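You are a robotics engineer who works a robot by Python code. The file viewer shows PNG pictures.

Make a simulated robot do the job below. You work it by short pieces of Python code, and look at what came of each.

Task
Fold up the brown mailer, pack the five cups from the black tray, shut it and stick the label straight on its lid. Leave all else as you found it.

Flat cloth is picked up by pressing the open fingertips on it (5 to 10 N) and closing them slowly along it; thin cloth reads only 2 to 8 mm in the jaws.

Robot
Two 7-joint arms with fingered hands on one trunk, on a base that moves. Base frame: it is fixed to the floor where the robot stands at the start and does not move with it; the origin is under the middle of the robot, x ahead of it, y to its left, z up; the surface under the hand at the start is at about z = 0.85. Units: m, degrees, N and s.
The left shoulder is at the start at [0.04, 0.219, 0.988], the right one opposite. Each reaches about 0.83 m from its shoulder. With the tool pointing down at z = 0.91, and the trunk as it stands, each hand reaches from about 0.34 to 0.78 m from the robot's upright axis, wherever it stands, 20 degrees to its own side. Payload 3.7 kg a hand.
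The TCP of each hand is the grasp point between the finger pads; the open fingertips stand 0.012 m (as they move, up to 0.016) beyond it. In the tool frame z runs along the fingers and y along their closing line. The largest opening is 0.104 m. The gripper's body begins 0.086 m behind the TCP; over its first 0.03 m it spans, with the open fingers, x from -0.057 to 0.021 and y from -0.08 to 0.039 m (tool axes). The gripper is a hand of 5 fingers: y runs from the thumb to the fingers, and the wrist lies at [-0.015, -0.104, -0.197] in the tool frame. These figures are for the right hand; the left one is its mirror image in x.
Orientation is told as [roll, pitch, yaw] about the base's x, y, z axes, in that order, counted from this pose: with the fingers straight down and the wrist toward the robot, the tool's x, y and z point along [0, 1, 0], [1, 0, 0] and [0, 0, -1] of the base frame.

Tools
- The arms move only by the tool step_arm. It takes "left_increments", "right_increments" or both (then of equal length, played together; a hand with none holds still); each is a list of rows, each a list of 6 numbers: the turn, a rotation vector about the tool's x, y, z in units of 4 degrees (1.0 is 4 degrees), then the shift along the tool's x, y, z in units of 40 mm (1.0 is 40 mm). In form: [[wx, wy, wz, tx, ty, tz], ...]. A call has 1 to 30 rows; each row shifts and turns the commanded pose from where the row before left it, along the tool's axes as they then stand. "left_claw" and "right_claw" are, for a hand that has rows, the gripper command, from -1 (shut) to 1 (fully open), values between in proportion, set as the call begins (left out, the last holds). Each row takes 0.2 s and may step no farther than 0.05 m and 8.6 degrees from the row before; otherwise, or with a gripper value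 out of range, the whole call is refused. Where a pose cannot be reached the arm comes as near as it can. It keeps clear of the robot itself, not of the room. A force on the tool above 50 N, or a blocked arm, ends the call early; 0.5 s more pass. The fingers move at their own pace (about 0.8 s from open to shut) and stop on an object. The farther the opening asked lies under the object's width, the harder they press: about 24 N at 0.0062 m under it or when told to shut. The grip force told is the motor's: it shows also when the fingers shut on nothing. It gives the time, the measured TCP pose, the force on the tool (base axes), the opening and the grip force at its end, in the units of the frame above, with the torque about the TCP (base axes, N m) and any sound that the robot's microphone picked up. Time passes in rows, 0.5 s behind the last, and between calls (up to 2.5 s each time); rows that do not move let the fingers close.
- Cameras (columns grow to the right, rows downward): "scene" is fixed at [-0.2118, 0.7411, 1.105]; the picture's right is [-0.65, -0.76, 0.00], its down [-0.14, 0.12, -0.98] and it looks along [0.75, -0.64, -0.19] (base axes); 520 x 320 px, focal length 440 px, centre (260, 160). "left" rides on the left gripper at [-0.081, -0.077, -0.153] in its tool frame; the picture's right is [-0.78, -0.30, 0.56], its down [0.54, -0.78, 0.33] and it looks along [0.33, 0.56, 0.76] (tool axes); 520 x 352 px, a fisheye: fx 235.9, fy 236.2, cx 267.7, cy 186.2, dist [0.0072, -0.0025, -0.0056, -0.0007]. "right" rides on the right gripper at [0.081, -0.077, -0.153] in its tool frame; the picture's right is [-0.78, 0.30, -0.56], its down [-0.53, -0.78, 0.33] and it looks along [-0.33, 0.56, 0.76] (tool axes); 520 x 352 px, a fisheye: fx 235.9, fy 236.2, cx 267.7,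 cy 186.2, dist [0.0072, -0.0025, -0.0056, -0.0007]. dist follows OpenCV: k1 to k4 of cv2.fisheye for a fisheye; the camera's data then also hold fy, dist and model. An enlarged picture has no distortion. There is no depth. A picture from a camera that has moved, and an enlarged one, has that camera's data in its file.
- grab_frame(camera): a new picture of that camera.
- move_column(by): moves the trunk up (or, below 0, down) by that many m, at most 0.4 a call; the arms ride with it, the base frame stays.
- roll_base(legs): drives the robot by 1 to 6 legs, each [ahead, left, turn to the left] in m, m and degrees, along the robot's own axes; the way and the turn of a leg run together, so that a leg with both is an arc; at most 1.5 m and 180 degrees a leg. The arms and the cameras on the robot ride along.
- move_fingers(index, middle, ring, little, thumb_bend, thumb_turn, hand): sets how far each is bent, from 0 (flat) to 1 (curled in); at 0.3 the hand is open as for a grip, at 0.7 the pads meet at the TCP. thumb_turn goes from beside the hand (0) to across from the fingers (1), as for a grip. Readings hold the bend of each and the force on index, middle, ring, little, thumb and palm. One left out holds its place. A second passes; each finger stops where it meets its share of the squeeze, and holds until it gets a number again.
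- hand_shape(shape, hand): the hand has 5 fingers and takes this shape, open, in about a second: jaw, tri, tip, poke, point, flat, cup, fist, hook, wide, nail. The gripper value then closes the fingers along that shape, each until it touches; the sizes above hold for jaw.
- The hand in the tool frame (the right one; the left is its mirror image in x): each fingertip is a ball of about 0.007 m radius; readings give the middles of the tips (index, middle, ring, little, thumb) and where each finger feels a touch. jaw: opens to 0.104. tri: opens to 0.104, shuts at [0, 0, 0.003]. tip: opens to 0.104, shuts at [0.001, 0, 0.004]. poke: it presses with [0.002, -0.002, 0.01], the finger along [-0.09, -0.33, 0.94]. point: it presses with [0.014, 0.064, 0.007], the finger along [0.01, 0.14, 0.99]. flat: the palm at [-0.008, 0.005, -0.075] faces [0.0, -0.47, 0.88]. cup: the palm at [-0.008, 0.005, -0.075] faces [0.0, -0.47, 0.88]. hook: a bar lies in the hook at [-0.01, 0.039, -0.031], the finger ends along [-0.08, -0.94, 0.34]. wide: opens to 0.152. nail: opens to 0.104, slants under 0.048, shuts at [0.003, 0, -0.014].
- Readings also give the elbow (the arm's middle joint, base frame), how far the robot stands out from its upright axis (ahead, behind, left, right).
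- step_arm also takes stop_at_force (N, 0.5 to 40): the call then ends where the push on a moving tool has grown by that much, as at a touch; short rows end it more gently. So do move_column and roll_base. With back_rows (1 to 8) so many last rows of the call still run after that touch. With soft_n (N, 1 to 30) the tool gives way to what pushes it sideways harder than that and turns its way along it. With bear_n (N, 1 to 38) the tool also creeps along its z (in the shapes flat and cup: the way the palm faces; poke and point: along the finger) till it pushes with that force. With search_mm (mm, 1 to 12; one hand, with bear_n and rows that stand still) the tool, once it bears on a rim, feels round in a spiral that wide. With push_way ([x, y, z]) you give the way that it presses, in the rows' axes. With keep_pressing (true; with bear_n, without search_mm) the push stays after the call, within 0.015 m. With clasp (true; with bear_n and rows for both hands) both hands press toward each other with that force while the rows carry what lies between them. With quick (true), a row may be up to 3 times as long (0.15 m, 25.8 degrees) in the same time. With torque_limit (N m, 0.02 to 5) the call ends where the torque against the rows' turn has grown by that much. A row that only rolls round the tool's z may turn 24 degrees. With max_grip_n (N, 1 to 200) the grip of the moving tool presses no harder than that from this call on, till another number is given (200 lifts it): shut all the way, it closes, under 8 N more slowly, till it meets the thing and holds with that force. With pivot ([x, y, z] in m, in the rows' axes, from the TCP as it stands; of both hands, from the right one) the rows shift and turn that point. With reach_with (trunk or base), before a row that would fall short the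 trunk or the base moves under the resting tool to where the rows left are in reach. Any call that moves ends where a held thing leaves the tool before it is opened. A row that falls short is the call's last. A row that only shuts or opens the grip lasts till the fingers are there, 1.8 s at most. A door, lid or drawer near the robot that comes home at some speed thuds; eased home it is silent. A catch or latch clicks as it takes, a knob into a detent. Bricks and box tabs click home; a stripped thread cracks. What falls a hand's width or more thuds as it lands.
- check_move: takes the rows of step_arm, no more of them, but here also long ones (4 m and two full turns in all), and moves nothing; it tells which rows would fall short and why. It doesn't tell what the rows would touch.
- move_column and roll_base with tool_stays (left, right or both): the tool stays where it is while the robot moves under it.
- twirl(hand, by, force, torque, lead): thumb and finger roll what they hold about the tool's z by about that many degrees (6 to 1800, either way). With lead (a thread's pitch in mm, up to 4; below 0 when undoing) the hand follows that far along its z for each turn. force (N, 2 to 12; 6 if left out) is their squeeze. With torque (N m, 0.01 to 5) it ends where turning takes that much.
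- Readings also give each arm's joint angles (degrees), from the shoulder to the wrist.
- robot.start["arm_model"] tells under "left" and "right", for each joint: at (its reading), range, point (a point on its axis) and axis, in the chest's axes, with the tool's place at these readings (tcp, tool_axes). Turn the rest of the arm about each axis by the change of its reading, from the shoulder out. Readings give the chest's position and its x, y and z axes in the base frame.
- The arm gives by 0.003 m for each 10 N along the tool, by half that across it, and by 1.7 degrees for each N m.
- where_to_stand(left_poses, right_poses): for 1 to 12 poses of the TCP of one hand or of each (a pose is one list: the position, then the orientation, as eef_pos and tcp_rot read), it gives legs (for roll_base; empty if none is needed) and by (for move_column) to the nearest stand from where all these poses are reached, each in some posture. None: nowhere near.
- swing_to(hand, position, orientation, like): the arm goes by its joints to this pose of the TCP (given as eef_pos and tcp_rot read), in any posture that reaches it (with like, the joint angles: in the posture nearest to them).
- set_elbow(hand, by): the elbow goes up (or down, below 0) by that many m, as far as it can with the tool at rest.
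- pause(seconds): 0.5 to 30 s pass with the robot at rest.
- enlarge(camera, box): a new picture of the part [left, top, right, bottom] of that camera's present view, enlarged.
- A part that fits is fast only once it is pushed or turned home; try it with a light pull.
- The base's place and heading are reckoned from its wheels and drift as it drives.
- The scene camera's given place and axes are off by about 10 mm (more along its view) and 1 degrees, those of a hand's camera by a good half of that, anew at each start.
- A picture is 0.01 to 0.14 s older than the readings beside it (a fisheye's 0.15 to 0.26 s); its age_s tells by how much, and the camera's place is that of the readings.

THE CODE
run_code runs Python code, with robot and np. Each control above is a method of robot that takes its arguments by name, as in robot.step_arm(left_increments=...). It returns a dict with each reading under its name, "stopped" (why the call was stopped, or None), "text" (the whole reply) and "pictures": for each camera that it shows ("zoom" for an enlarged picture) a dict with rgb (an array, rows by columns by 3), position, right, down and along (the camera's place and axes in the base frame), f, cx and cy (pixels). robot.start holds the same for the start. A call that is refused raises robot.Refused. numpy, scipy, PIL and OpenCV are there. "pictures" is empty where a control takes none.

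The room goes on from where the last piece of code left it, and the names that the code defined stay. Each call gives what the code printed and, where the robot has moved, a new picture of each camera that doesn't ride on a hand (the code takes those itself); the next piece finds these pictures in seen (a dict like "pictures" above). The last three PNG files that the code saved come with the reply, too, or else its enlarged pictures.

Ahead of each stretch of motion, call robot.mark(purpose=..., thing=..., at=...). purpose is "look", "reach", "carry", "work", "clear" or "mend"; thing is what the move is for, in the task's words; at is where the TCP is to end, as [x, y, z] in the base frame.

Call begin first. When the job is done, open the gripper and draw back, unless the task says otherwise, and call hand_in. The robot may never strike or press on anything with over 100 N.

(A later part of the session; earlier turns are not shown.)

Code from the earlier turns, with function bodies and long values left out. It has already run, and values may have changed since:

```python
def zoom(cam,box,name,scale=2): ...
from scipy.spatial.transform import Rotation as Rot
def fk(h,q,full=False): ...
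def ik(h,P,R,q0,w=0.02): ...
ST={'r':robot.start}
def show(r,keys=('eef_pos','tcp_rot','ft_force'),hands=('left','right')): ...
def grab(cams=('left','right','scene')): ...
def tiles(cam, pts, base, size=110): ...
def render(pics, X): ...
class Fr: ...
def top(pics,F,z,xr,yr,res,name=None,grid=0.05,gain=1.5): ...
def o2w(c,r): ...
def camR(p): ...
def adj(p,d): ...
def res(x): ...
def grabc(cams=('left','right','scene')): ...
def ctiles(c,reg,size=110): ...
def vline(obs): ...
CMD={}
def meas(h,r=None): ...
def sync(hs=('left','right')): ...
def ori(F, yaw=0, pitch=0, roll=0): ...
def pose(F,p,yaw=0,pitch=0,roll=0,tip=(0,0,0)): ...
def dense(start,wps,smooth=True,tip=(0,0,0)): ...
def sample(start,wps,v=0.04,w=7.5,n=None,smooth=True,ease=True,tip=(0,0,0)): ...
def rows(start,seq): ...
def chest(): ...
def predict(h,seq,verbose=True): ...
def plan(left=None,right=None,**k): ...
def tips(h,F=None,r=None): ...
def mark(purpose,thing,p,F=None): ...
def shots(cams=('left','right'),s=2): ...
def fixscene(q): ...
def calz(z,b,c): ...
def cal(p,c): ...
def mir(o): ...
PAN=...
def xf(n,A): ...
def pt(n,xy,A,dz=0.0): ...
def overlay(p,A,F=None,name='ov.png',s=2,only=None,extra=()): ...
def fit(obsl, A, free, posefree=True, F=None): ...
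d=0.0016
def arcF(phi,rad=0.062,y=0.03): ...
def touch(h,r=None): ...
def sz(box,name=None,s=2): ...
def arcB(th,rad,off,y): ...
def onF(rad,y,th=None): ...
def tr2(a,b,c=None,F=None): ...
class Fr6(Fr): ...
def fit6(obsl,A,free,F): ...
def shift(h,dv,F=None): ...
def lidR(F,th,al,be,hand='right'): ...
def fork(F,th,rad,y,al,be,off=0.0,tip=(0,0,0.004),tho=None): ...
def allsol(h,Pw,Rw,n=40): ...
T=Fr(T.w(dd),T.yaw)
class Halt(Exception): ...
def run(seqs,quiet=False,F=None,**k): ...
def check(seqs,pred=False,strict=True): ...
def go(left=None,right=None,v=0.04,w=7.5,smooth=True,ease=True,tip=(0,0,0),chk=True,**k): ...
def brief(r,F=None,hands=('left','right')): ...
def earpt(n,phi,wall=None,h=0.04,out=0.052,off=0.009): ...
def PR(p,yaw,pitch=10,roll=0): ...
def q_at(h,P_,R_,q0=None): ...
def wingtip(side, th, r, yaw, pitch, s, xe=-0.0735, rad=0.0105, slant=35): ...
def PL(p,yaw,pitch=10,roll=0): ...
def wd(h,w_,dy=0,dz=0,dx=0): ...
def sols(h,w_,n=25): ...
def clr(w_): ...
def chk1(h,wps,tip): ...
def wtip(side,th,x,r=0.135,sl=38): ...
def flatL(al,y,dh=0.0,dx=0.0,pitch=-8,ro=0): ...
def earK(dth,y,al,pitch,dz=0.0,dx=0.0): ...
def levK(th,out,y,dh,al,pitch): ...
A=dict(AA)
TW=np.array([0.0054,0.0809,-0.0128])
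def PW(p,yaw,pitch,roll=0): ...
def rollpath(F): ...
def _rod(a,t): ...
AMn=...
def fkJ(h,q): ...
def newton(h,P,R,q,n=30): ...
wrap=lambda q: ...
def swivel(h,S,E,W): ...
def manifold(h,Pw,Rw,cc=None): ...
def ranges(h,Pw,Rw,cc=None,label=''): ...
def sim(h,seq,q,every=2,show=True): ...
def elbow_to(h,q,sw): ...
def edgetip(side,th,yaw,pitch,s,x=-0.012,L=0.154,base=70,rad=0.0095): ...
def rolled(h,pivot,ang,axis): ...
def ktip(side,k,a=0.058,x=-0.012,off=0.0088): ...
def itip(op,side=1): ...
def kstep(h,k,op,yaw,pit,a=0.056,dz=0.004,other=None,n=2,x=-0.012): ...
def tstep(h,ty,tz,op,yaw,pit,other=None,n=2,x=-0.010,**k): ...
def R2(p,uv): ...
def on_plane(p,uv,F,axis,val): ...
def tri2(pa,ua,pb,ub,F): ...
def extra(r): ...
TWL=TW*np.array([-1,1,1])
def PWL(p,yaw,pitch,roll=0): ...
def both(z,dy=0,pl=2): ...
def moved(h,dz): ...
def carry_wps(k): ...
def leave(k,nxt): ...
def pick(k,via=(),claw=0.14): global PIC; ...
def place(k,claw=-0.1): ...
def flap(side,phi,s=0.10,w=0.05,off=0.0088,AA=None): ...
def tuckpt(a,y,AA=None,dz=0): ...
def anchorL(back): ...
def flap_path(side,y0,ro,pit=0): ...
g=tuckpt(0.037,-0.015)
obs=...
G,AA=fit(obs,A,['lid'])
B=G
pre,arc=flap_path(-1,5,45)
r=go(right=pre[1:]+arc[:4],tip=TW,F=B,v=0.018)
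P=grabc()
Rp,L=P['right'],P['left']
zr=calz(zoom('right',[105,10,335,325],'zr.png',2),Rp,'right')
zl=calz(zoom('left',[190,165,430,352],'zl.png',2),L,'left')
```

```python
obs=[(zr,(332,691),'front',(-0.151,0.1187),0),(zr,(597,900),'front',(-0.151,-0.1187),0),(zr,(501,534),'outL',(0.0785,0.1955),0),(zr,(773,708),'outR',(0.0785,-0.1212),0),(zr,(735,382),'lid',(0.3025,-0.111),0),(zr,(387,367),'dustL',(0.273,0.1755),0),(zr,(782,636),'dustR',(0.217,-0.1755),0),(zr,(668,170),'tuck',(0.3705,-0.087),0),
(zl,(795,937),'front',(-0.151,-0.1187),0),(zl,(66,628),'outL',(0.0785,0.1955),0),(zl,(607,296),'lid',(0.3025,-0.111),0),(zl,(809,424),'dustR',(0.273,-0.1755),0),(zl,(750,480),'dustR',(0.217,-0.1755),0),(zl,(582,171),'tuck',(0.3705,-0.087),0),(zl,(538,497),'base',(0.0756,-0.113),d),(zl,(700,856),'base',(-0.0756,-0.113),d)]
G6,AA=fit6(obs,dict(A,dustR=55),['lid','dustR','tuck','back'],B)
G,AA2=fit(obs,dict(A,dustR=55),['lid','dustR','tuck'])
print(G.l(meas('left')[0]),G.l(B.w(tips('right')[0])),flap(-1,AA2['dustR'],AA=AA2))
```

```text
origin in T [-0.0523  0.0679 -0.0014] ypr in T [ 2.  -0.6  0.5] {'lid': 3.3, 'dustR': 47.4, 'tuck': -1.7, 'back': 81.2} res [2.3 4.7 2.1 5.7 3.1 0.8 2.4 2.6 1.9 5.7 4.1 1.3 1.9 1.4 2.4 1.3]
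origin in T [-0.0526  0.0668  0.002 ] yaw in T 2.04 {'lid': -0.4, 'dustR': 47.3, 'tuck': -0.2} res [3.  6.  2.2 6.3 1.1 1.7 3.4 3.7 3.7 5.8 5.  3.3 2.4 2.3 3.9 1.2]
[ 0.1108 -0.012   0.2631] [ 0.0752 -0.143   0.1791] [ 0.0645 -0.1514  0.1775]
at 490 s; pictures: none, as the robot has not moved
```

```python
B=G; A.update(back=82.5,lid=2,tuck=0,dustR=47)
arc=[PW(flap(-1,ph),yw,0,45) for ph,yw in [(58,12),(75,12),(95,12),(120,10),(145,6),(170,3)]]
r=go(left=[shift('left',[0,0,-0.002])],F=B,quiet=True)
mark('work','right side flap of the lid',B.l(arc[-1][0]))
r=go(right=arc,tip=TW,F=B,v=0.016)
print(touch('right'))
P=grabc(); overlay(P['right'],dict(A,dustR=170),name='ov2.png'); zl=calz(zoom('left',[190,165,430,352],'zl.png',2),P['left'],'left')
```

```text
t 493.0 stopped: None
  left tcp [ 0.1118 -0.0109  0.2616] ypr [  2.5   0.  -27.8] F [1.7 1.8 4.7] ff [14.9, 3.0, 2.9, 2.1, 22.4, 0.1] open 0.0 err [1.1 1.2 4.1] elbow [-0.117  0.445  0.433]
  right tcp [-0.0028 -0.0607  0.164 ] ypr [ 2.8 -0.1 45.1] F [-1.1 -0.9 -1. ] ff [1.4, 0.0, 0.0, 0.0, 0.0, 0.0] open 0.1512 err [-0.8  1.6  1.2] elbow [-0.411 -0.242  0.38 ]
[[0.0848, -0.0559, 0.1768], None, None, None, None]
at 493 s; pictures: scene, ov2.png, zl.png
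```

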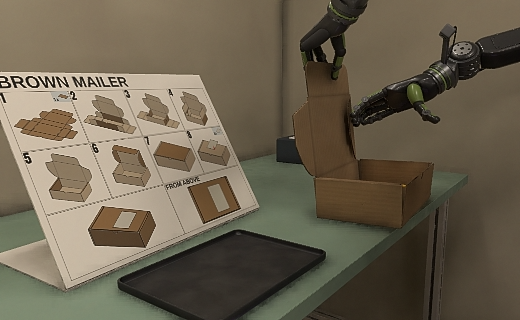

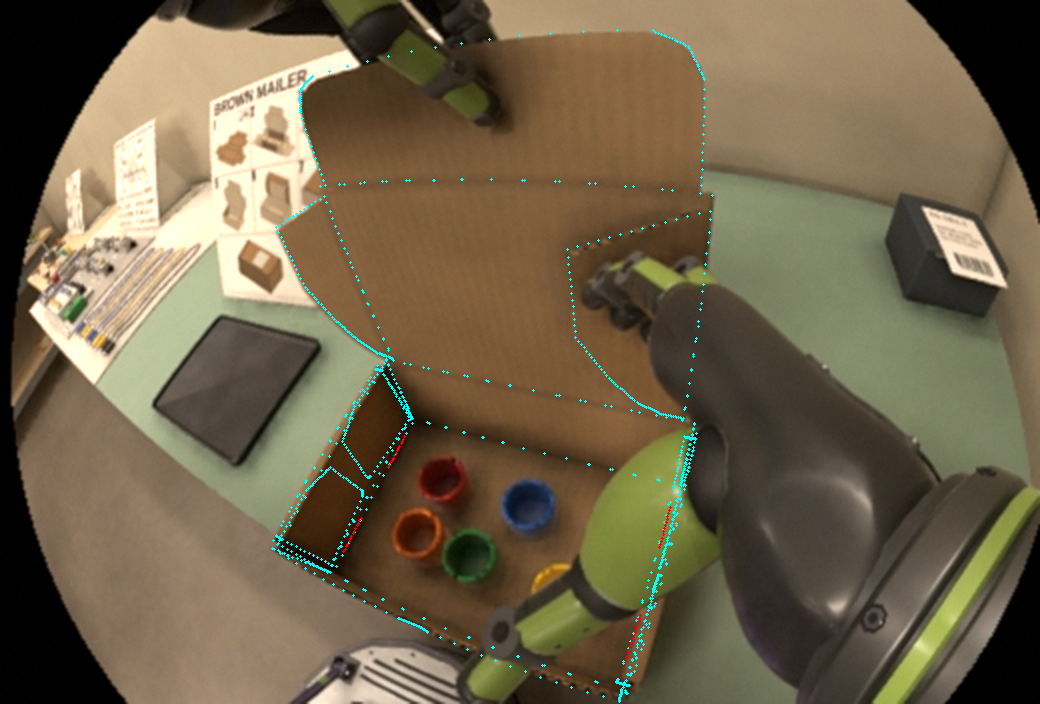

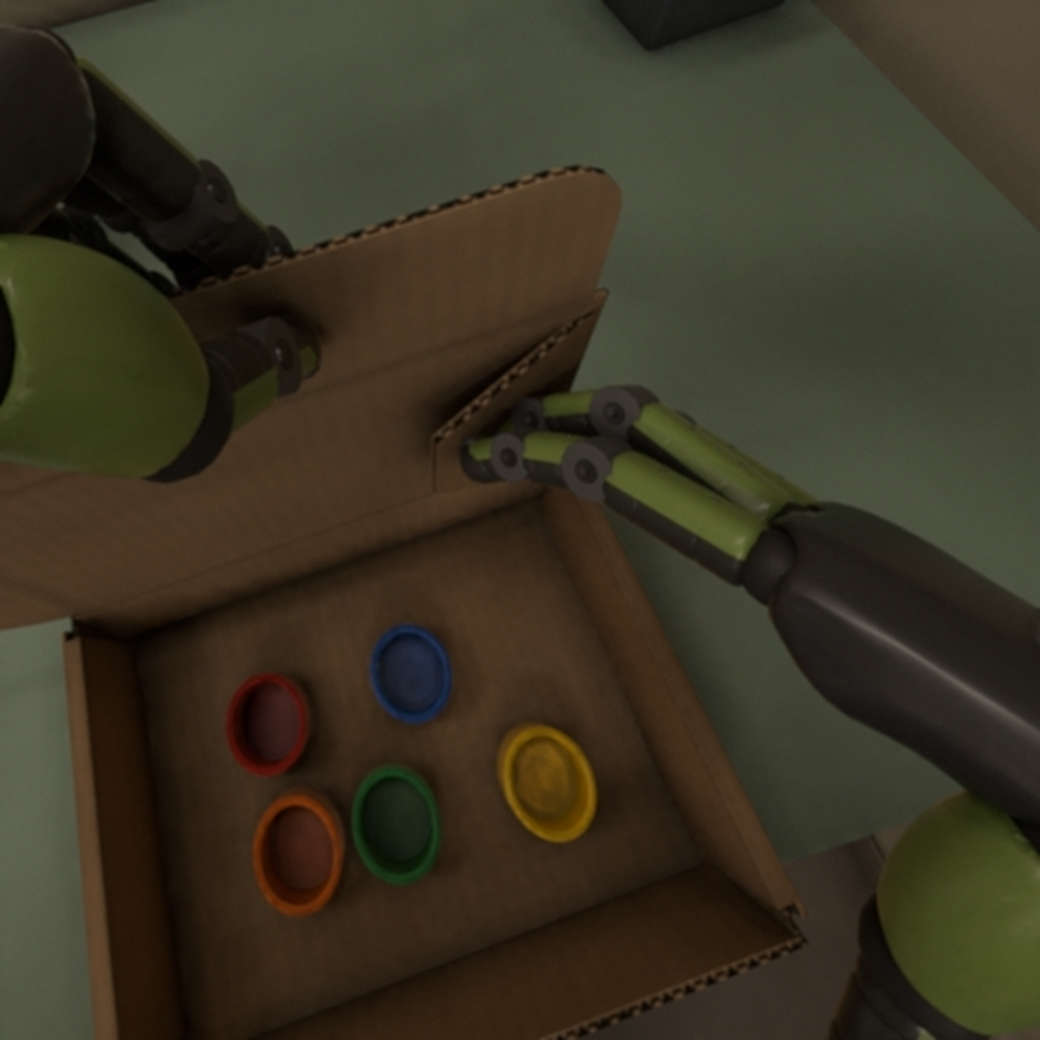

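```python
r=go(right=[shift('right',[0.005,0,0],B)],F=B,v=0.002); print(touch('right'))
W=[PW((0.045,-0.075,0.18),5,0,45),PW((0.012,-0.11,0.2),5,0,42),PW((0.02,-0.14,0.27),3,0,35)]
mark('clear','right side flap of the lid',B.l(W[-1][0]))
r=go(right=W,tip=TW,F=B,v=0.025)
P=grabc(); zl=calz(zoom('left',[190,165,430,352],'zl.png',2),P['left'],'left'); overlay(P['right'],dict(A,dustR=105),name='ov2.png')
```

```text
t 494.2 stopped: None
  left tcp [ 0.1118 -0.011   0.2615] ypr [  2.6   0.  -27.8] F [0.5 1.9 4.4] ff [15.0, 2.9, 3.0, 2.1, 22.3, 0.0] open 0.0 err [1.1 1.1 4. ] elbow [-0.118  0.445  0.433]
  right tcp [ 0.0021 -0.0619  0.1635] ypr [ 3.  -0.1 45.1] F [-1.2  0.4  0.2] ff [1.4, 0.1, 0.0, 0.1, 0.0, 0.0] open 0.1514 err [-1.   0.4  0.7] elbow [-0.409 -0.241  0.376]
[[0.0919, -0.0566, 0.178], None, None, None, None]
t 496.3 stopped: None
  left tcp [ 0.1124 -0.0109  0.2621] ypr [  2.6   0.  -27.9] F [-0.   1.2  5.2] ff [14.7, 2.8, 3.1, 1.9, 22.8, 0.0] open 0.0 err [1.7 1.1 4.6] elbow [-0.12   0.449  0.434]
  right tcp [-0.0617 -0.1419  0.2569] ypr [ 2.9  0.1 35.1] F [ 0.8 -0.2 -0.3] ff [0.0, 0.0, 0.0, 0.0, 0.1, 0.1] open 0.1516 err [-0.7 -0.6  0.5] elbow [-0.497 -0.228  0.399]
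at 496 s; pictures: scene, zl.png, ov2.png
```

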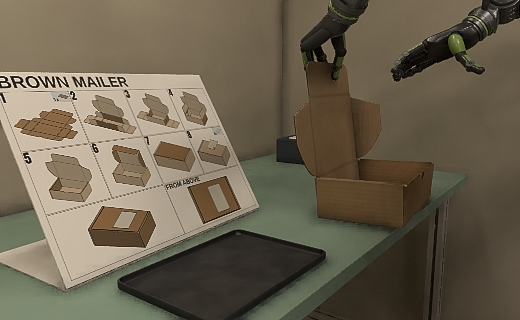

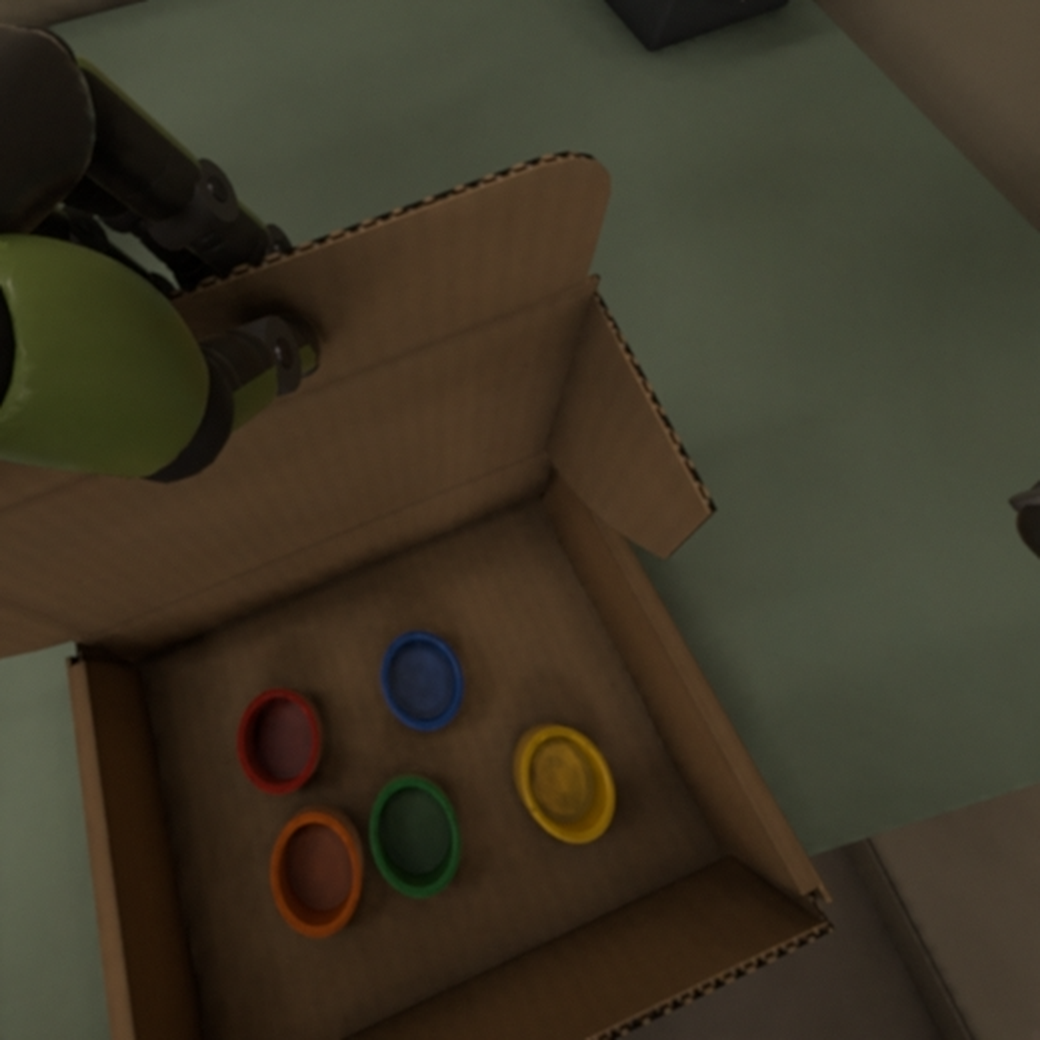

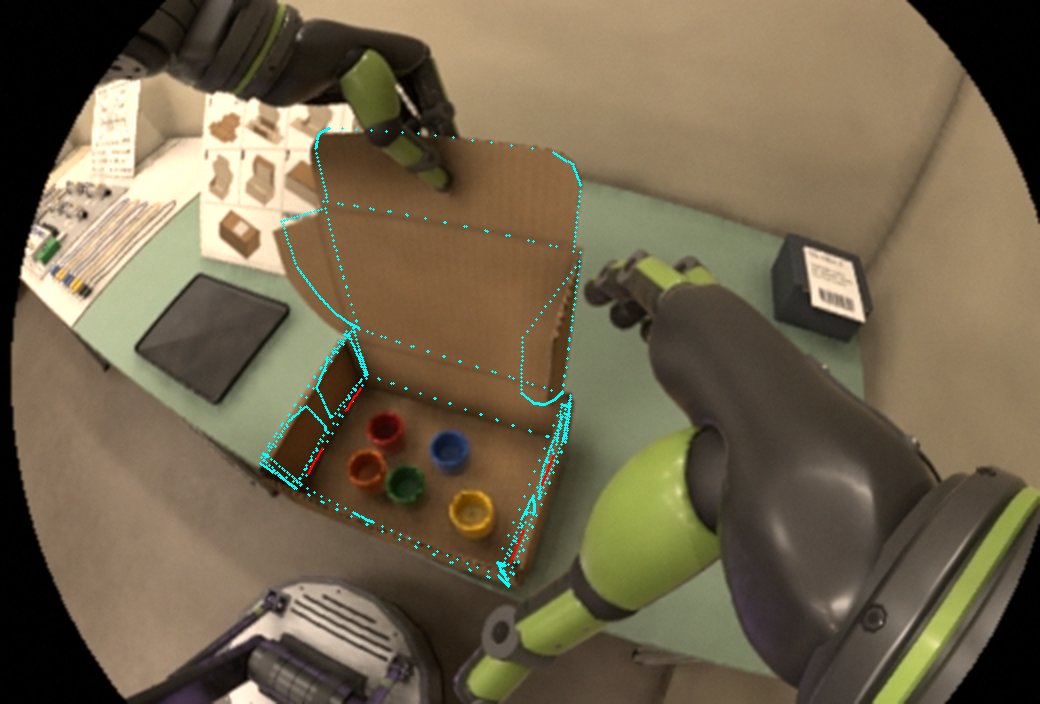

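```python
import inspect
print(A)
print(PAN)
P=shots(['left','right','scene'])
```

```text
{'front': 85, 'back': 82.5, 'lid': 2, 'dustR': 47, 'dustL': 0, 'eBR': 90, 'eFR': 90, 'eBL': 90, 'outR': 90, 'eFL': 90, 'outL': 90, 'brL': 90, 'brR': 90, 'inR': 90, 'inL': 90, 'tuck': 0}
{'base': (None, None, None, [(-0.0772, -0.121), (-0.0772, 0.121), (0.0772, 0.121), (0.0772, -0.121)]), 'front': ('base', (-0.0772, 0), (0, 1, 0), [(-0.0772, -0.1187), (-0.0772, 0.1187), (-0.151, 0.1187), (-0.151, 0.01), (-0.141, 0), (-0.151, -0.01), (-0.151, -0.1187)]), 'back': ('base', (0.0772, 0), (0, -1, 0), [(0.0772, -0.1187), (0.0772, 0.1187), (0.1505, 0.1187), (0.1505, -0.1187)]), 'lid': ('back', (0.1505, 0), (0, -1, 0), [(0.1505, -0.111), (0.1505, 0.111), (0.3025, 0.111), (0.3025, -0.111)]), 'tuck': ('lid', (0.3025, 0), (0, -1, 0), [(0.3025, -0.106), (0.3025, 0.106), (0.352, 0.106), (0.365, 0.1), (0.3705, 0.087), (0.3705, -0.087), (0.365, -0.1), (0.352, -0.106)]), 'eFL': ('front', (0, 0.1187), (1, 0, 0), [(-0.0805, 0.1187), (-0.0805, 0.188), (-0.084, 0.1915), (-0.133, 0.1915), (-0.1455, 0.167), (-0.149, 0.1187)]), 'eBL': ('back', (0, 0.1187), (1, 0, 0), [(0.0805, 0.1187), (0.0805, 0.188), (0.084, 0.1915), (0.133, 0.1915), (0.1455, 0.167), (0.149, 0.1187)]), 'dustL': ('lid', (0, 0.111), (1, 0, 0), [(0.153, 0.111), (0.156, 0.125), (0.166, 0.141), (0.186, 0.158), (0.217, 0.1755), (0.273, 0.1755), (0.295, 0.111)]), 'outL': ('base', (0, 0.1212), (1, 0, 0), [(-0.0785, 0.1212), (0.0785, 0.1212), (0.0785, 0.1955), (-0.0785, 0.1955)]), 'brL': ('outL', (0, 0.1955), (1, 0, 0), [(-0.0745, 0.1955), (0.0745, 0.1955), (0.0745, 0.2025), (-0.0745, 0.2025)]), 'inL': ('brL', (0, 0.2025), (1, 0, 0), [(-0.0745, 0.2025), (0.0745, 0.2025), (0.0712, 0.274), (-0.0712, 0.274)]), 'eFR': ('front', (0, -0.1187), (-1, 0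, 0), [(-0.0805, -0.1187), (-0.0805, -0.188), (-0.084, -0.1915), (-0.133, -0.1915), (-0.1455, -0.167), (-0.149, -0.1187)]), 'eBR': ('back', (0, -0.1187), (-1, 0, 0), [(0.0805, -0.1187), (0.0805, -0.188), (0.084, -0.1915), (0.133, -0.1915), (0.1455, -0.167), (0.149, -0.1187)]), 'dustR': ('lid', (0, -0.111), (-1, 0, 0), [(0.153, -0.111), (0.156, -0.125), (0.166, -0.141), (0.186, -0.158), (0.217, -0.1755), (0.273, -0.1755), (0.295, -0.111)]), 'outR': ('base', (0, -0.1212), (-1, 0, 0), [(-0.0785, -0.1212), (0.0785, -0.1212), (0.0785, -0.1955), (-0.0785, -0.1955)]), 'brR': ('outR', (0, -0.1955), (-1, 0, 0), [(-0.0745, -0.1955), (0.0745, -0.1955), (0.0745, -0.2025), (-0.0745, -0.2025)]), 'inR': ('brR', (0, -0.2025), (-1, 0, 0), [(-0.0745, -0.2025), (0.0745, -0.2025), (0.0712, -0.274), (-0.0712, -0.274)])}
at 496 s; pictures: left.png, right.png, scene.png
```

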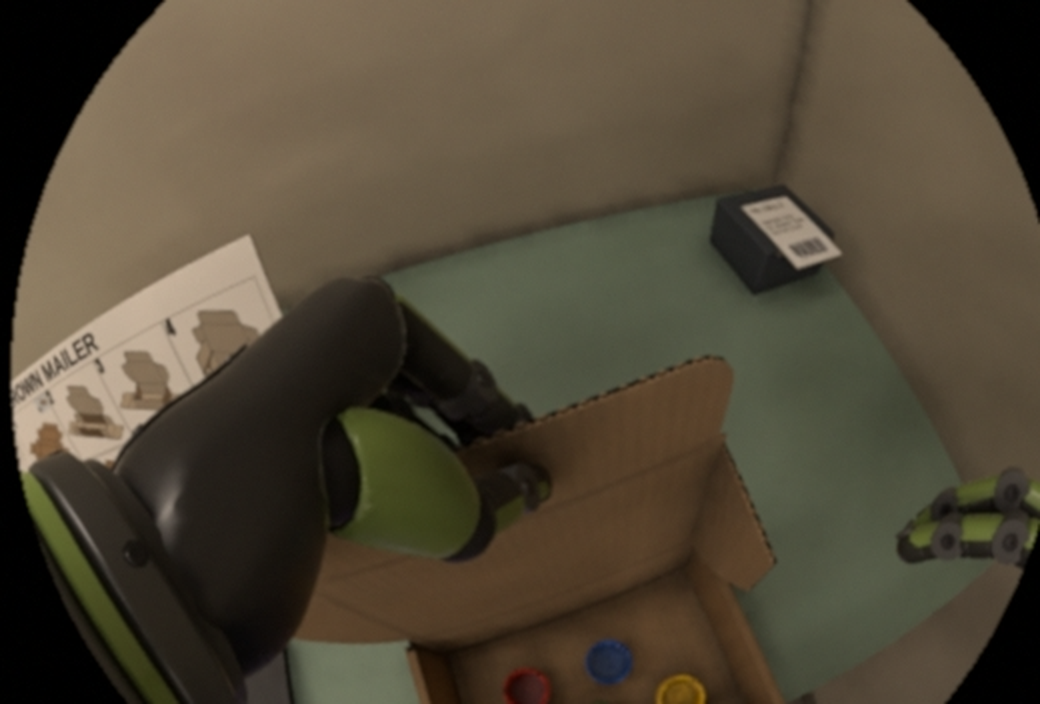

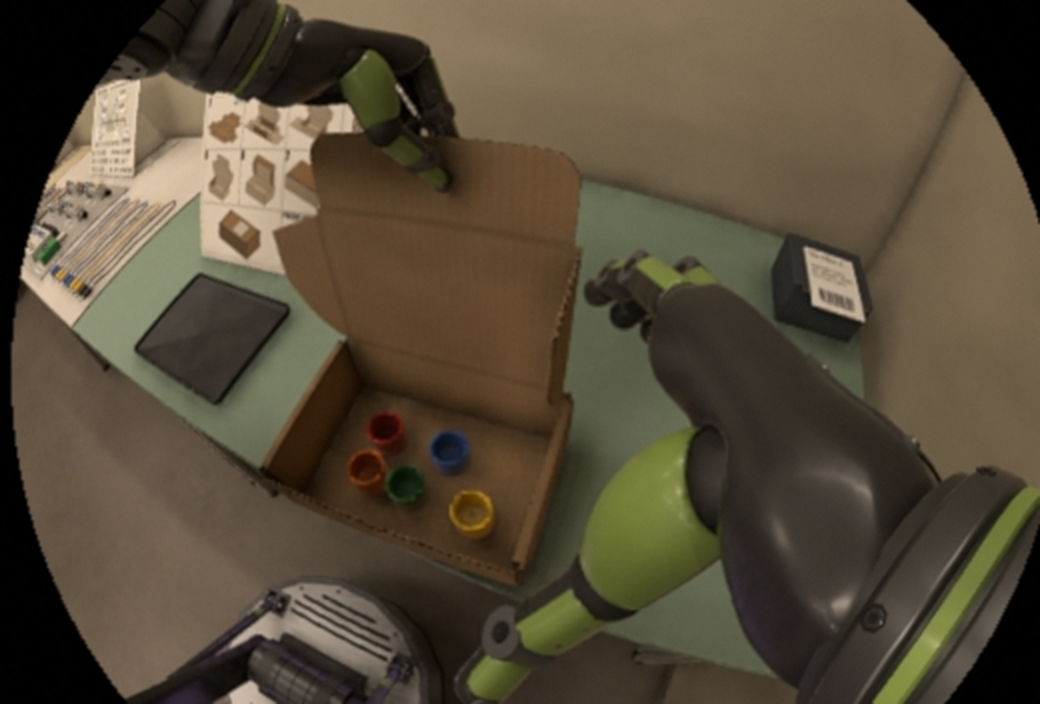

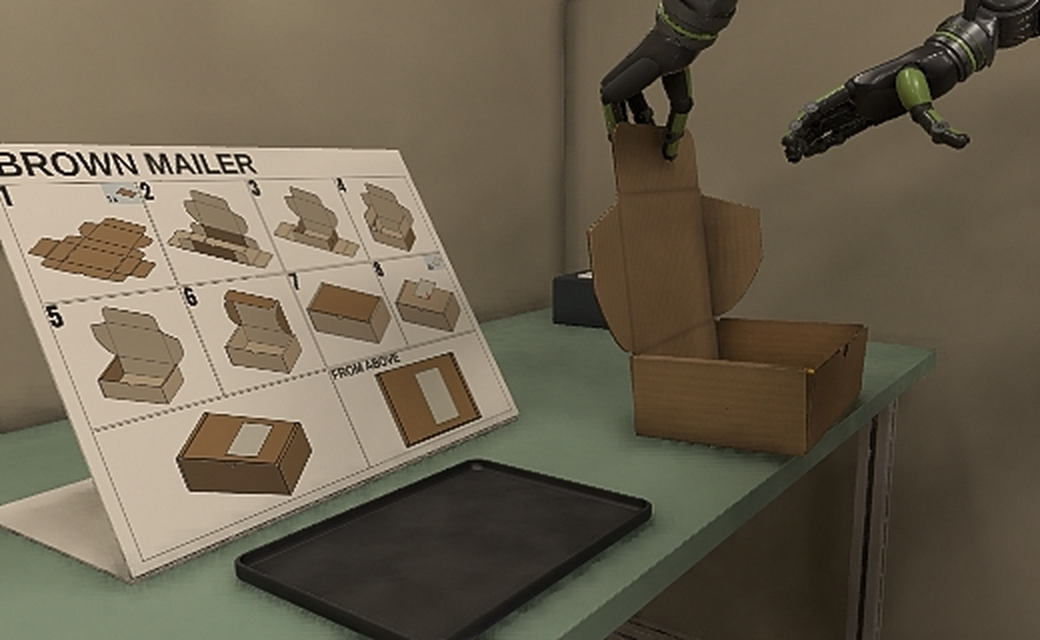

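```python
zr=calz(zoom('right',[120,50,320,310],'zr.png',2),P['right'],'right')
print(zr['rgb'].shape)
overlay(zr,dict(A,dustR=88),name='ov.png')
```

```text
(520, 520, 3)
at 496 s; pictures: zr.png, ov.png
```

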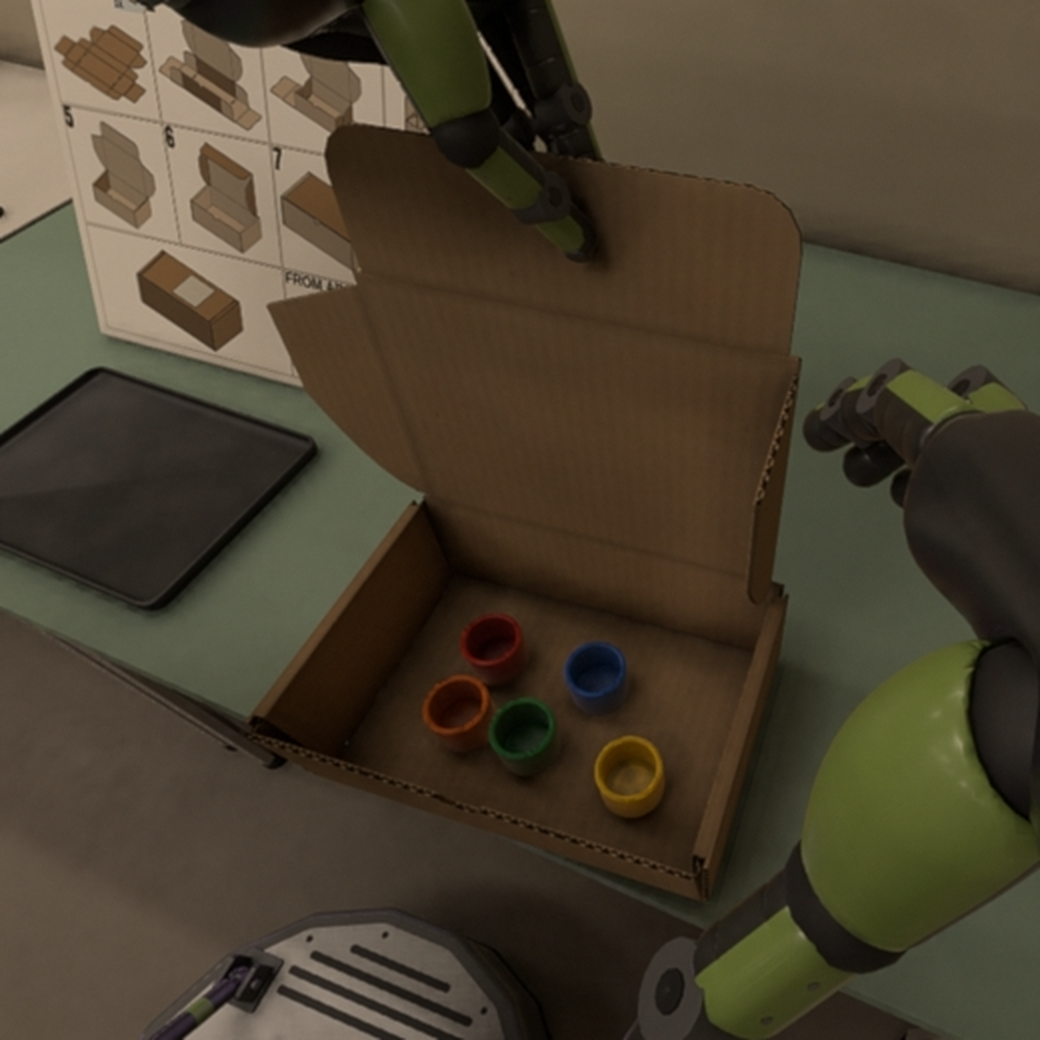

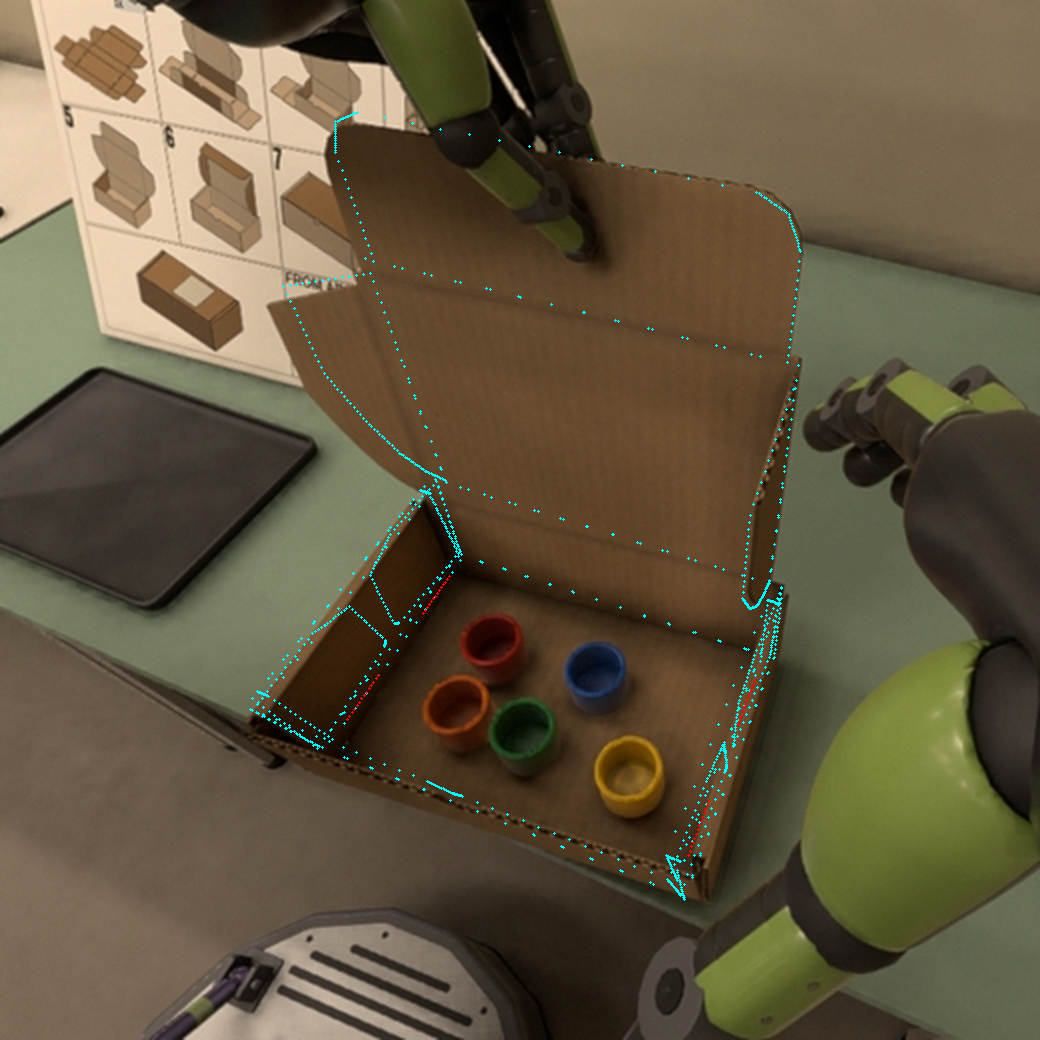

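```python
obs=[(zr,(249,737),'front',(-0.151,0.1187),0),(zr,(705,883),'front',(-0.151,-0.1187),0),(zr,(415,500),'outL',(0.0785,0.1955),0),(zr,(788,596),'outR',(0.0785,-0.1955),0),
(zr,(800,358),'lid',(0.3025,-0.111),0),(zr,(356,272),'lid',(0.3025,0.111),0),(zr,(269,306),'dustL',(0.273,0.1755),0),(zr,(757,503),'dustR',(0.273,-0.1755),0),(zr,(751,585),'dustR',(0.217,-0.1755),0),(zr,(453,574),'base',(0.0757,0.1126),0.0016),(zr,(762,189),'tuck',(0.3705,-0.087),0)]
A['dustR']=88
G,AA=fit(obs,A,['front','back','lid','dustR','dustL','tuck'])
overlay(zr,AA,F=G,name='ov.png')
obsl=[(zl,(832,929),'front',(-0.151,-0.1187),0),(zl,(70,660),'outL',(0.0785,0.1955),0),(zl,(596,277),'lid',(0.3025,-0.111),0),(zl,(714,510),'dustR',(0.273,-0.1755),0),(zl,(668,557),'dustR',(0.217,-0.1755),0),(zl,(572,154),'tuck',(0.3705,-0.087),0),(zl,(545,497),'base',(0.0757,-0.1126),0.0016),(zl,(732,856),'base',(-0.0757,-0.1126),0.0016)]
G2,AA2=fit(obsl,A,['front','back','lid','dustR','tuck'])
overlay(zl,AA2,F=G2,name='ov2.png')
brief(ST['r'],G)
```

```text
origin in T [-0.0583  0.0589  0.002 ] yaw in T 6.28 {'front': 86.4, 'back': 72.6, 'lid': 14.1, 'dustR': 91.9, 'dustL': 2.3, 'tuck': -2.9} res [2.8 3.2 2.5 1.6 1.1 0.4 0.5 1.1 0.4 3.4 0.9]
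origin in T [-0.0598  0.0597  0.002 ] yaw in T 6.01 {'front': 86.5, 'back': 81.1, 'lid': 1.7, 'dustR': 91.9, 'tuck': 2.1} res [0.8 2.7 2.7 0.3 0.1 2.1 1.4 2.8]
t 496.3 stopped: None
  left tcp [ 0.1178 -0.0119  0.2621] ypr [ -1.6   0.  -27.9] F [0.1 1.2 5.2] ff [14.7, 2.8, 3.1, 1.9, 22.8, 0.0] open 0.0 err [1.8 1.  4.6] elbow [-0.12   0.449  0.434]
  right tcp [-0.0655 -0.1297  0.2569] ypr [-1.3  0.1 35.1] F [ 0.8 -0.2 -0.3] ff [0.0, 0.0, 0.0, 0.0, 0.1, 0.1] open 0.1516 err [-0.8 -0.5  0.5] elbow [-0.497 -0.228  0.399]
at 496 s; pictures: ov.png, ov2.png
```

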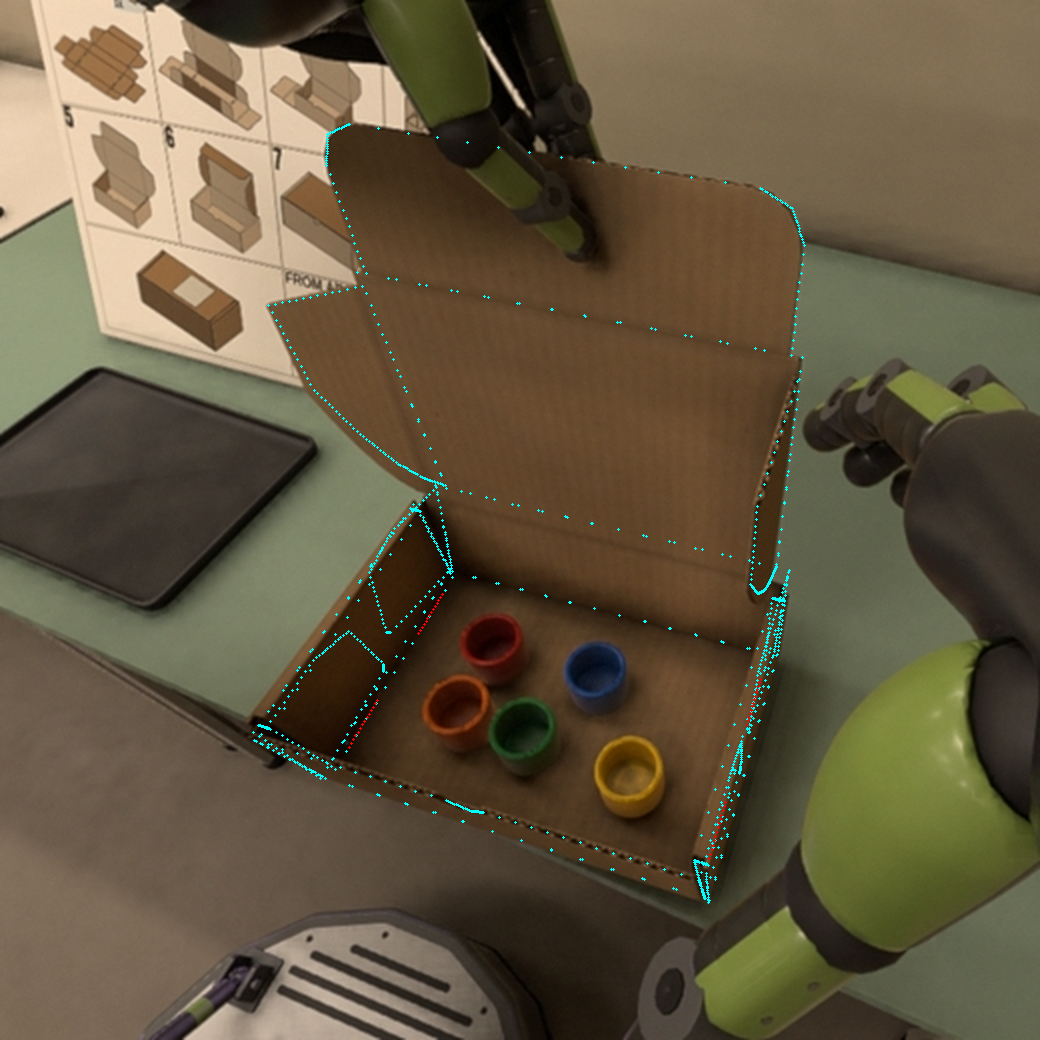

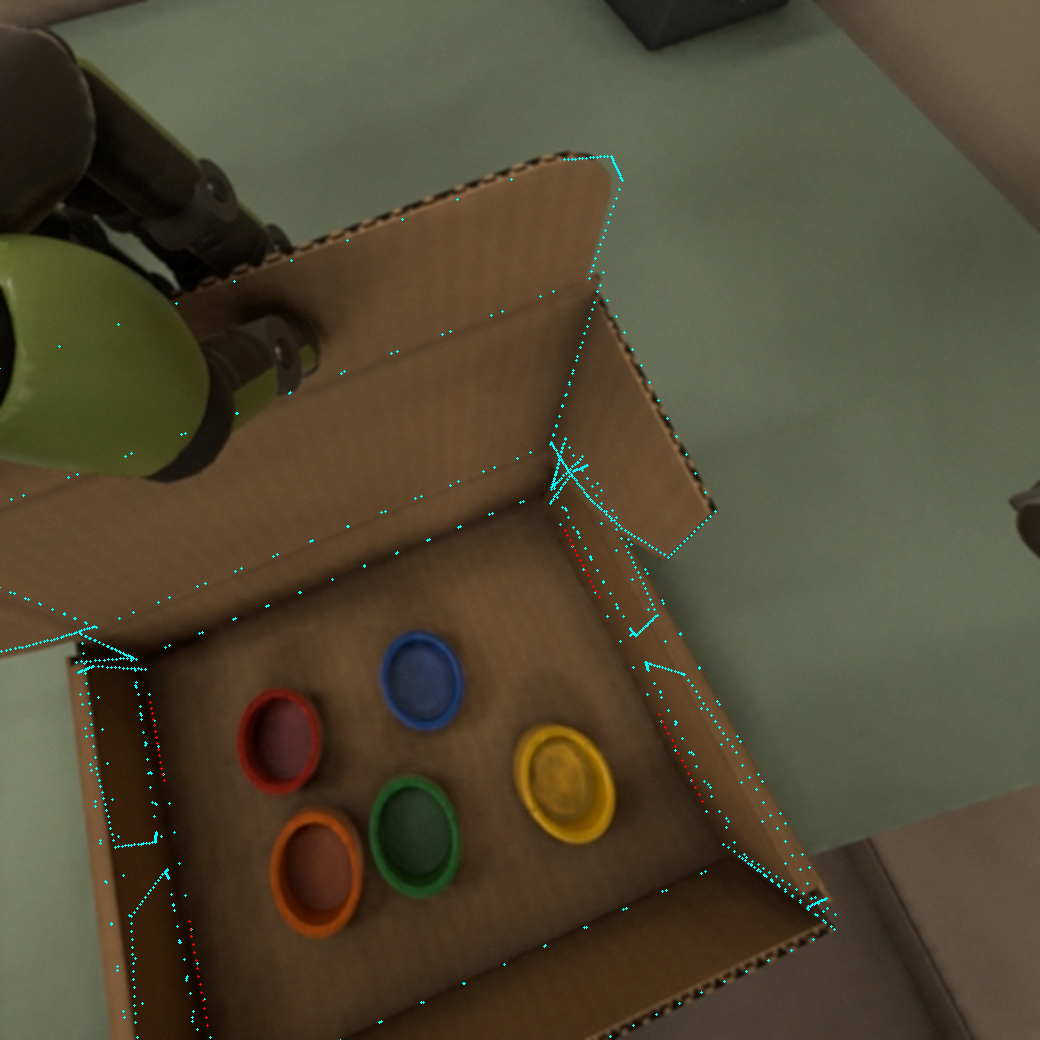

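```python
B=Fr(T.w([-0.059,0.0593,0.002]),T.yaw+6.1)
A.update(front=86.5,back=81,lid=1.5,dustR=92,dustL=1,tuck=0)
print(tips('left'), tuckpt(0.037,0))
pre,arc=flap_path(+1,5,45)
for p_ in pre+arc: print(np.round(B.l(p_[0]),3))
Lw=[PWL([0.175,0.06,0.285],0,0,-32),PWL([0.15,0.16,0.25],-3,0,-42),PWL(flap(1,0,w=0.055,off=0.02),-5,0,-45)]
sL=[CMD['left']]*2+sample(CMD['left'],Lw,v=0.035,tip=TWL)
tp=tuckpt(0.037,0.015); RP=pose(B,tp,0,2,28)
Rpre=(RP[0]-RP[1][:,2]*0.075,RP[1])
print(B.l(Rpre[0]))
sR=sample(CMD['right'],[pose(B,[0.0,-0.115,0.32],0,0,32),Rpre],n=len(sL))
print(len(sL))
qL=np.array(ST['r']['left_joint_pos']) if 'left_joint_pos' in ST['r'] else None
print([k for k in ST['r'] if k.startswith('left')])
```

```text
[[ 0.1214 -0.0195  0.2615]
 [ 0.1221 -0.0047  0.2545]
 [ 0.1216  0.0121  0.2486]
 [ 0.1215  0.0316  0.2523]
 [ 0.1091 -0.0126  0.2603]] [0.1133 0.     0.2616]
[0.04  0.203 0.158]
[0.038 0.163 0.158]
[0.033 0.163 0.159]
[0.013 0.163 0.162]
[-0.008  0.16   0.164]
[-0.022  0.147  0.166]
[-0.029  0.126  0.167]
[-0.026  0.101  0.167]
[-0.015  0.076  0.165]
[0.005 0.057 0.163]
[ 0.1156 -0.0202  0.3278]
11
['left_eef_pos', 'left_tcp_rot', 'left_ft_force', 'left_ft_torque', 'left_opening', 'left_grip_force', 'left_shape', 'left_bend', 'left_finger forces', 'left_fingertips', 'left_touch', 'left_joint angles', 'left_elbow']
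at 496 s; pictures: none, as the robot has not moved
```

```python
def jq(h): return np.array(ST['r'][h+'_joint angles'],float)
def hpts(h,PR,op=0.10):
    m=-1 if h=='left' else 1
    L=[[0.006,op/2+0.007,0],[-0.043,op/2+0.007,-0.019],[0,-op/2-0.007,0],[0.015,0.04,-0.06],[-0.05,0.04,-0.07],[0.01,-0.05,-0.06],[0.01,-0.03,-0.11],[-0.05,-0.03,-0.11],[0.081,-0.077,-0.153],[-0.015,-0.104,-0.197]]
    L=np.array(L)*[m,1,1]; return L@PR[1].T+PR[0]
def gap(sl,sr,opl=0.15,opr=0.06):
    out=[]
    for a,b in zip(sl,sr):
        D=np.linalg.norm(hpts('left',a,opl)[:,None]-hpts('right',b,opr)[None],axis=2); i,j=np.unravel_index(D.argmin(),D.shape); out.append((round(D.min(),3),int(i),int(j)))
    return out
print(gap(sL,sR))
print('L'); q1=sim('left',sL,jq('left'),every=3)
sA=sample(sL[-1],arc,v=0.02,tip=TWL); q2=sim('left',sA,q1,every=3)
print(gap(sA,[RP]*len(sA),opr=0))
print('R'); qr=sim('right',sR+[RP],jq('right'),every=3)
def tuckpose(AA,y,pitch_rel,a=0.037):
    # right pinch pose on the tuck; hand turned about the crease axis
    R0=pose(B,[0,0,0],0,0,28)[1]; Q=Rot.from_rotvec(B.R@np.array([0,1,0])*np.radians(pitch_rel)).as_matrix()
    return B.w(tuckpt(a,y,AA)),Q@R0
for t_,h_ in [(0,0),(30,-30),(60,-55),(100,-80)]:
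    p_=tuckpose(dict(A,tuck=t_),0.015,h_); print(np.round(B.l(p_[0]),3),np.round(B.R.T@p_[1][:,2],2))
sT=[tuckpose(dict(A,tuck=t_),0.015,-0.85*t_) for t_ in range(0,111,10)]
q3=sim('right',sT,qr,every=2)
```

```text
[(np.float64(0.127), 2, 0), (np.float64(0.124), 2, 0), (np.float64(0.134), 2, 0), (np.float64(0.158), 2, 0), (np.float64(0.185), 2, 0), (np.float64(0.207), 2, 2), (np.float64(0.224), 0, 0), (np.float64(0.23), 0, 0), (np.float64(0.23), 0, 0), (np.float64(0.236), 0, 0), (np.float64(0.241), 0, 0)]
L
0 [100. -12. -93.  73.  62. -64. 105.] elb [-0.12   0.442  0.431] wr [-0.054  0.156  0.427] sw -99  
3 [101.  -2. -92.  89.  59. -66. 113.] elb [-0.114  0.5    0.44 ] wr [-0.078  0.209  0.434] sw -99  
6 [ 97.  20. -92. 114.  50. -61. 120.] elb [-0.13   0.621  0.414] wr [-0.107  0.328  0.403] sw -95  
9 [ 82.  30. -97. 124.  28. -54. 128.] elb [-0.154  0.669  0.336] wr [-0.141  0.377  0.305] sw -89  
10 [ 79.  30. -98. 124.  24. -54. 128.] elb [-0.157  0.67   0.323] wr [-0.144  0.379  0.289] sw -89  
0 [ 79.  29. -98. 125.  23. -56. 129.] elb [-0.154  0.664  0.321] wr [-0.152  0.372  0.29 ] sw -88  
3 [ 79.  27. -98. 131.  23. -59. 130.] elb [-0.148  0.653  0.32 ] wr [-0.188  0.363  0.297] sw -87  
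6 [ 78.  14. -97. 124.  22. -67. 134.] elb [-0.126  0.588  0.309] wr [-0.193  0.302  0.297] sw -84  
9 [ 76.   6. -95. 115.  21. -72. 137.] elb [-0.119  0.542  0.301] wr [-0.18   0.255  0.293] sw -82  
[(np.float64(0.165), 0, 0), (np.float64(0.166), 0, 0), (np.float64(0.163), 0, 2), (np.float64(0.154), 0, 2), (np.float64(0.143), 0, 2), (np.float64(0.132), 0, 2), (np.float64(0.121), 0, 2), (np.float64(0.113), 0, 2), (np.float64(0.106), 0, 2), (np.float64(0.104), 0, 2)]
R
0 [ 83. 114. -76. 118. 126. -55.   7.] elb [-0.485 -0.232  0.395] wr [-0.194 -0.209  0.423] sw -88  
3 [ 82. 102. -64. 112. 119. -64.  19.] elb [-0.418 -0.245  0.391] wr [-0.144 -0.186  0.479] sw -79  
6 [ 83.  86. -60. 108. 107. -68.  31.] elb [-0.335 -0.24   0.382] wr [-0.084 -0.136  0.493] sw -74  
9 [ 86.  72. -61. 104.  97. -71.  40.] elb [-0.261 -0.216  0.378] wr [-0.035 -0.074  0.5  ] sw -72  
11 [ 79.  70. -66. 111.  88. -61.  48.] elb [-0.253 -0.212  0.361] wr [-0.035 -0.029  0.434] sw -78  
[0.113 0.015 0.262] [-0.    0.47 -0.88]
[0.094 0.015 0.259] [ 0.44  0.47 -0.76]
[0.079 0.015 0.247] [ 0.72  0.47 -0.51]
[0.072 0.015 0.223] [ 0.87  0.47 -0.15]
0 [ 78.  72. -66. 112.  86. -59.  49.] elb [-0.258 -0.214  0.361] wr [-0.04  -0.03   0.431] sw -79  
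2 [ 71.  82. -67. 125.  69. -38.  56.] elb [-0.312 -0.234  0.364] wr [-0.097 -0.036  0.392] sw -85  
4 [ 61.  89. -70. 133.  19. -20.  92.] elb [-0.351 -0.243  0.372] wr [-0.14  -0.041  0.338] sw -93  
6 [ 54.  90. -79. 134. -57. -29. 150.] elb [-0.357 -0.243  0.37 ] wr [-0.165 -0.043  0.274] sw -102  
8 [ 47.  85. -86. 127. -88. -50. 162.] elb [-0.337 -0.239  0.345] wr [-0.17  -0.044  0.204] sw -108  
10 [  43.   76.  -88.  115. -104.  -69.  164.] elb [-0.308 -0.225  0.305] wr [-0.153 -0.042  0.136] sw -110  
11 [  41.   71.  -89.  108. -111.  -77.  164.] elb [-0.292 -0.214  0.283] wr [-0.137 -0.04   0.104] sw -109
at 496 s; pictures: none, as the robot has not moved
```

```python
mark('reach','left dust flap of the mailer, right hand to the tuck flap',B.l(sL[-1][0]))
sq={'left':sL,'right':sR}
t=robot.check_move(**{h+'_increments':rows(CMD[h],s) for h,s in sq.items()})['text']; print(t[:300])
assert 'fall short' not in t
r=run(sq,F=B,left_claw=1,right_claw=0.06/0.152*2-1)
P=shots(['left','right'])
overlay(P['right'],A,name='right.png',only=['base','front','back','lid','tuck','dustL','dustR'])
overlay(P['left'],A,name='left.png',only=['base','front','back','lid','tuck','dustL','dustR'])
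print(AMn['right'][5])
```

```text
every row is in reach
left fingertips at the last pose, as now bent (base frame): [[0.28, 0.167, 1.012], [0.276, 0.179, 1.002], [0.272, 0.193, 0.992], [0.268, 0.212, 0.989], [0.266, 0.17, 1.01]]
right fingertips at the last pose, as now bent (base frame): [[0.483, 0.04, 1.194], [0.487, 0.027, 1.184]
t 500.1 stopped: None
  left tcp [0.0394 0.1673 0.1582] ypr [ -4.9   0.2 -44.6] F [-0.3  0.1  0. ] ff [0.1, 0.1, 0.1, 0.0, 0.0, 0.1] open 0.1508 err [-1.1 -0.6  0.3] elbow [-0.15   0.67   0.325]
  right tcp [ 0.1165 -0.0198  0.3281] ypr [-0.   1.9 28.3] F [-0.1  0.9  0.3] ff [0.0, 0.0, 0.0, 0.0, 0.0, 0.0] open 0.0598 err [0.9 0.4 0.3] elbow [-0.252 -0.208  0.379]
[[ -66.  170.]
 [ -23.  147.]
 [-147.  147.]
 [   2.  144.]
 [-164.  164.]
 [-115.  115.]
 [-172.  172.]]
at 500 s; pictures: scene, right.png, left.png
```

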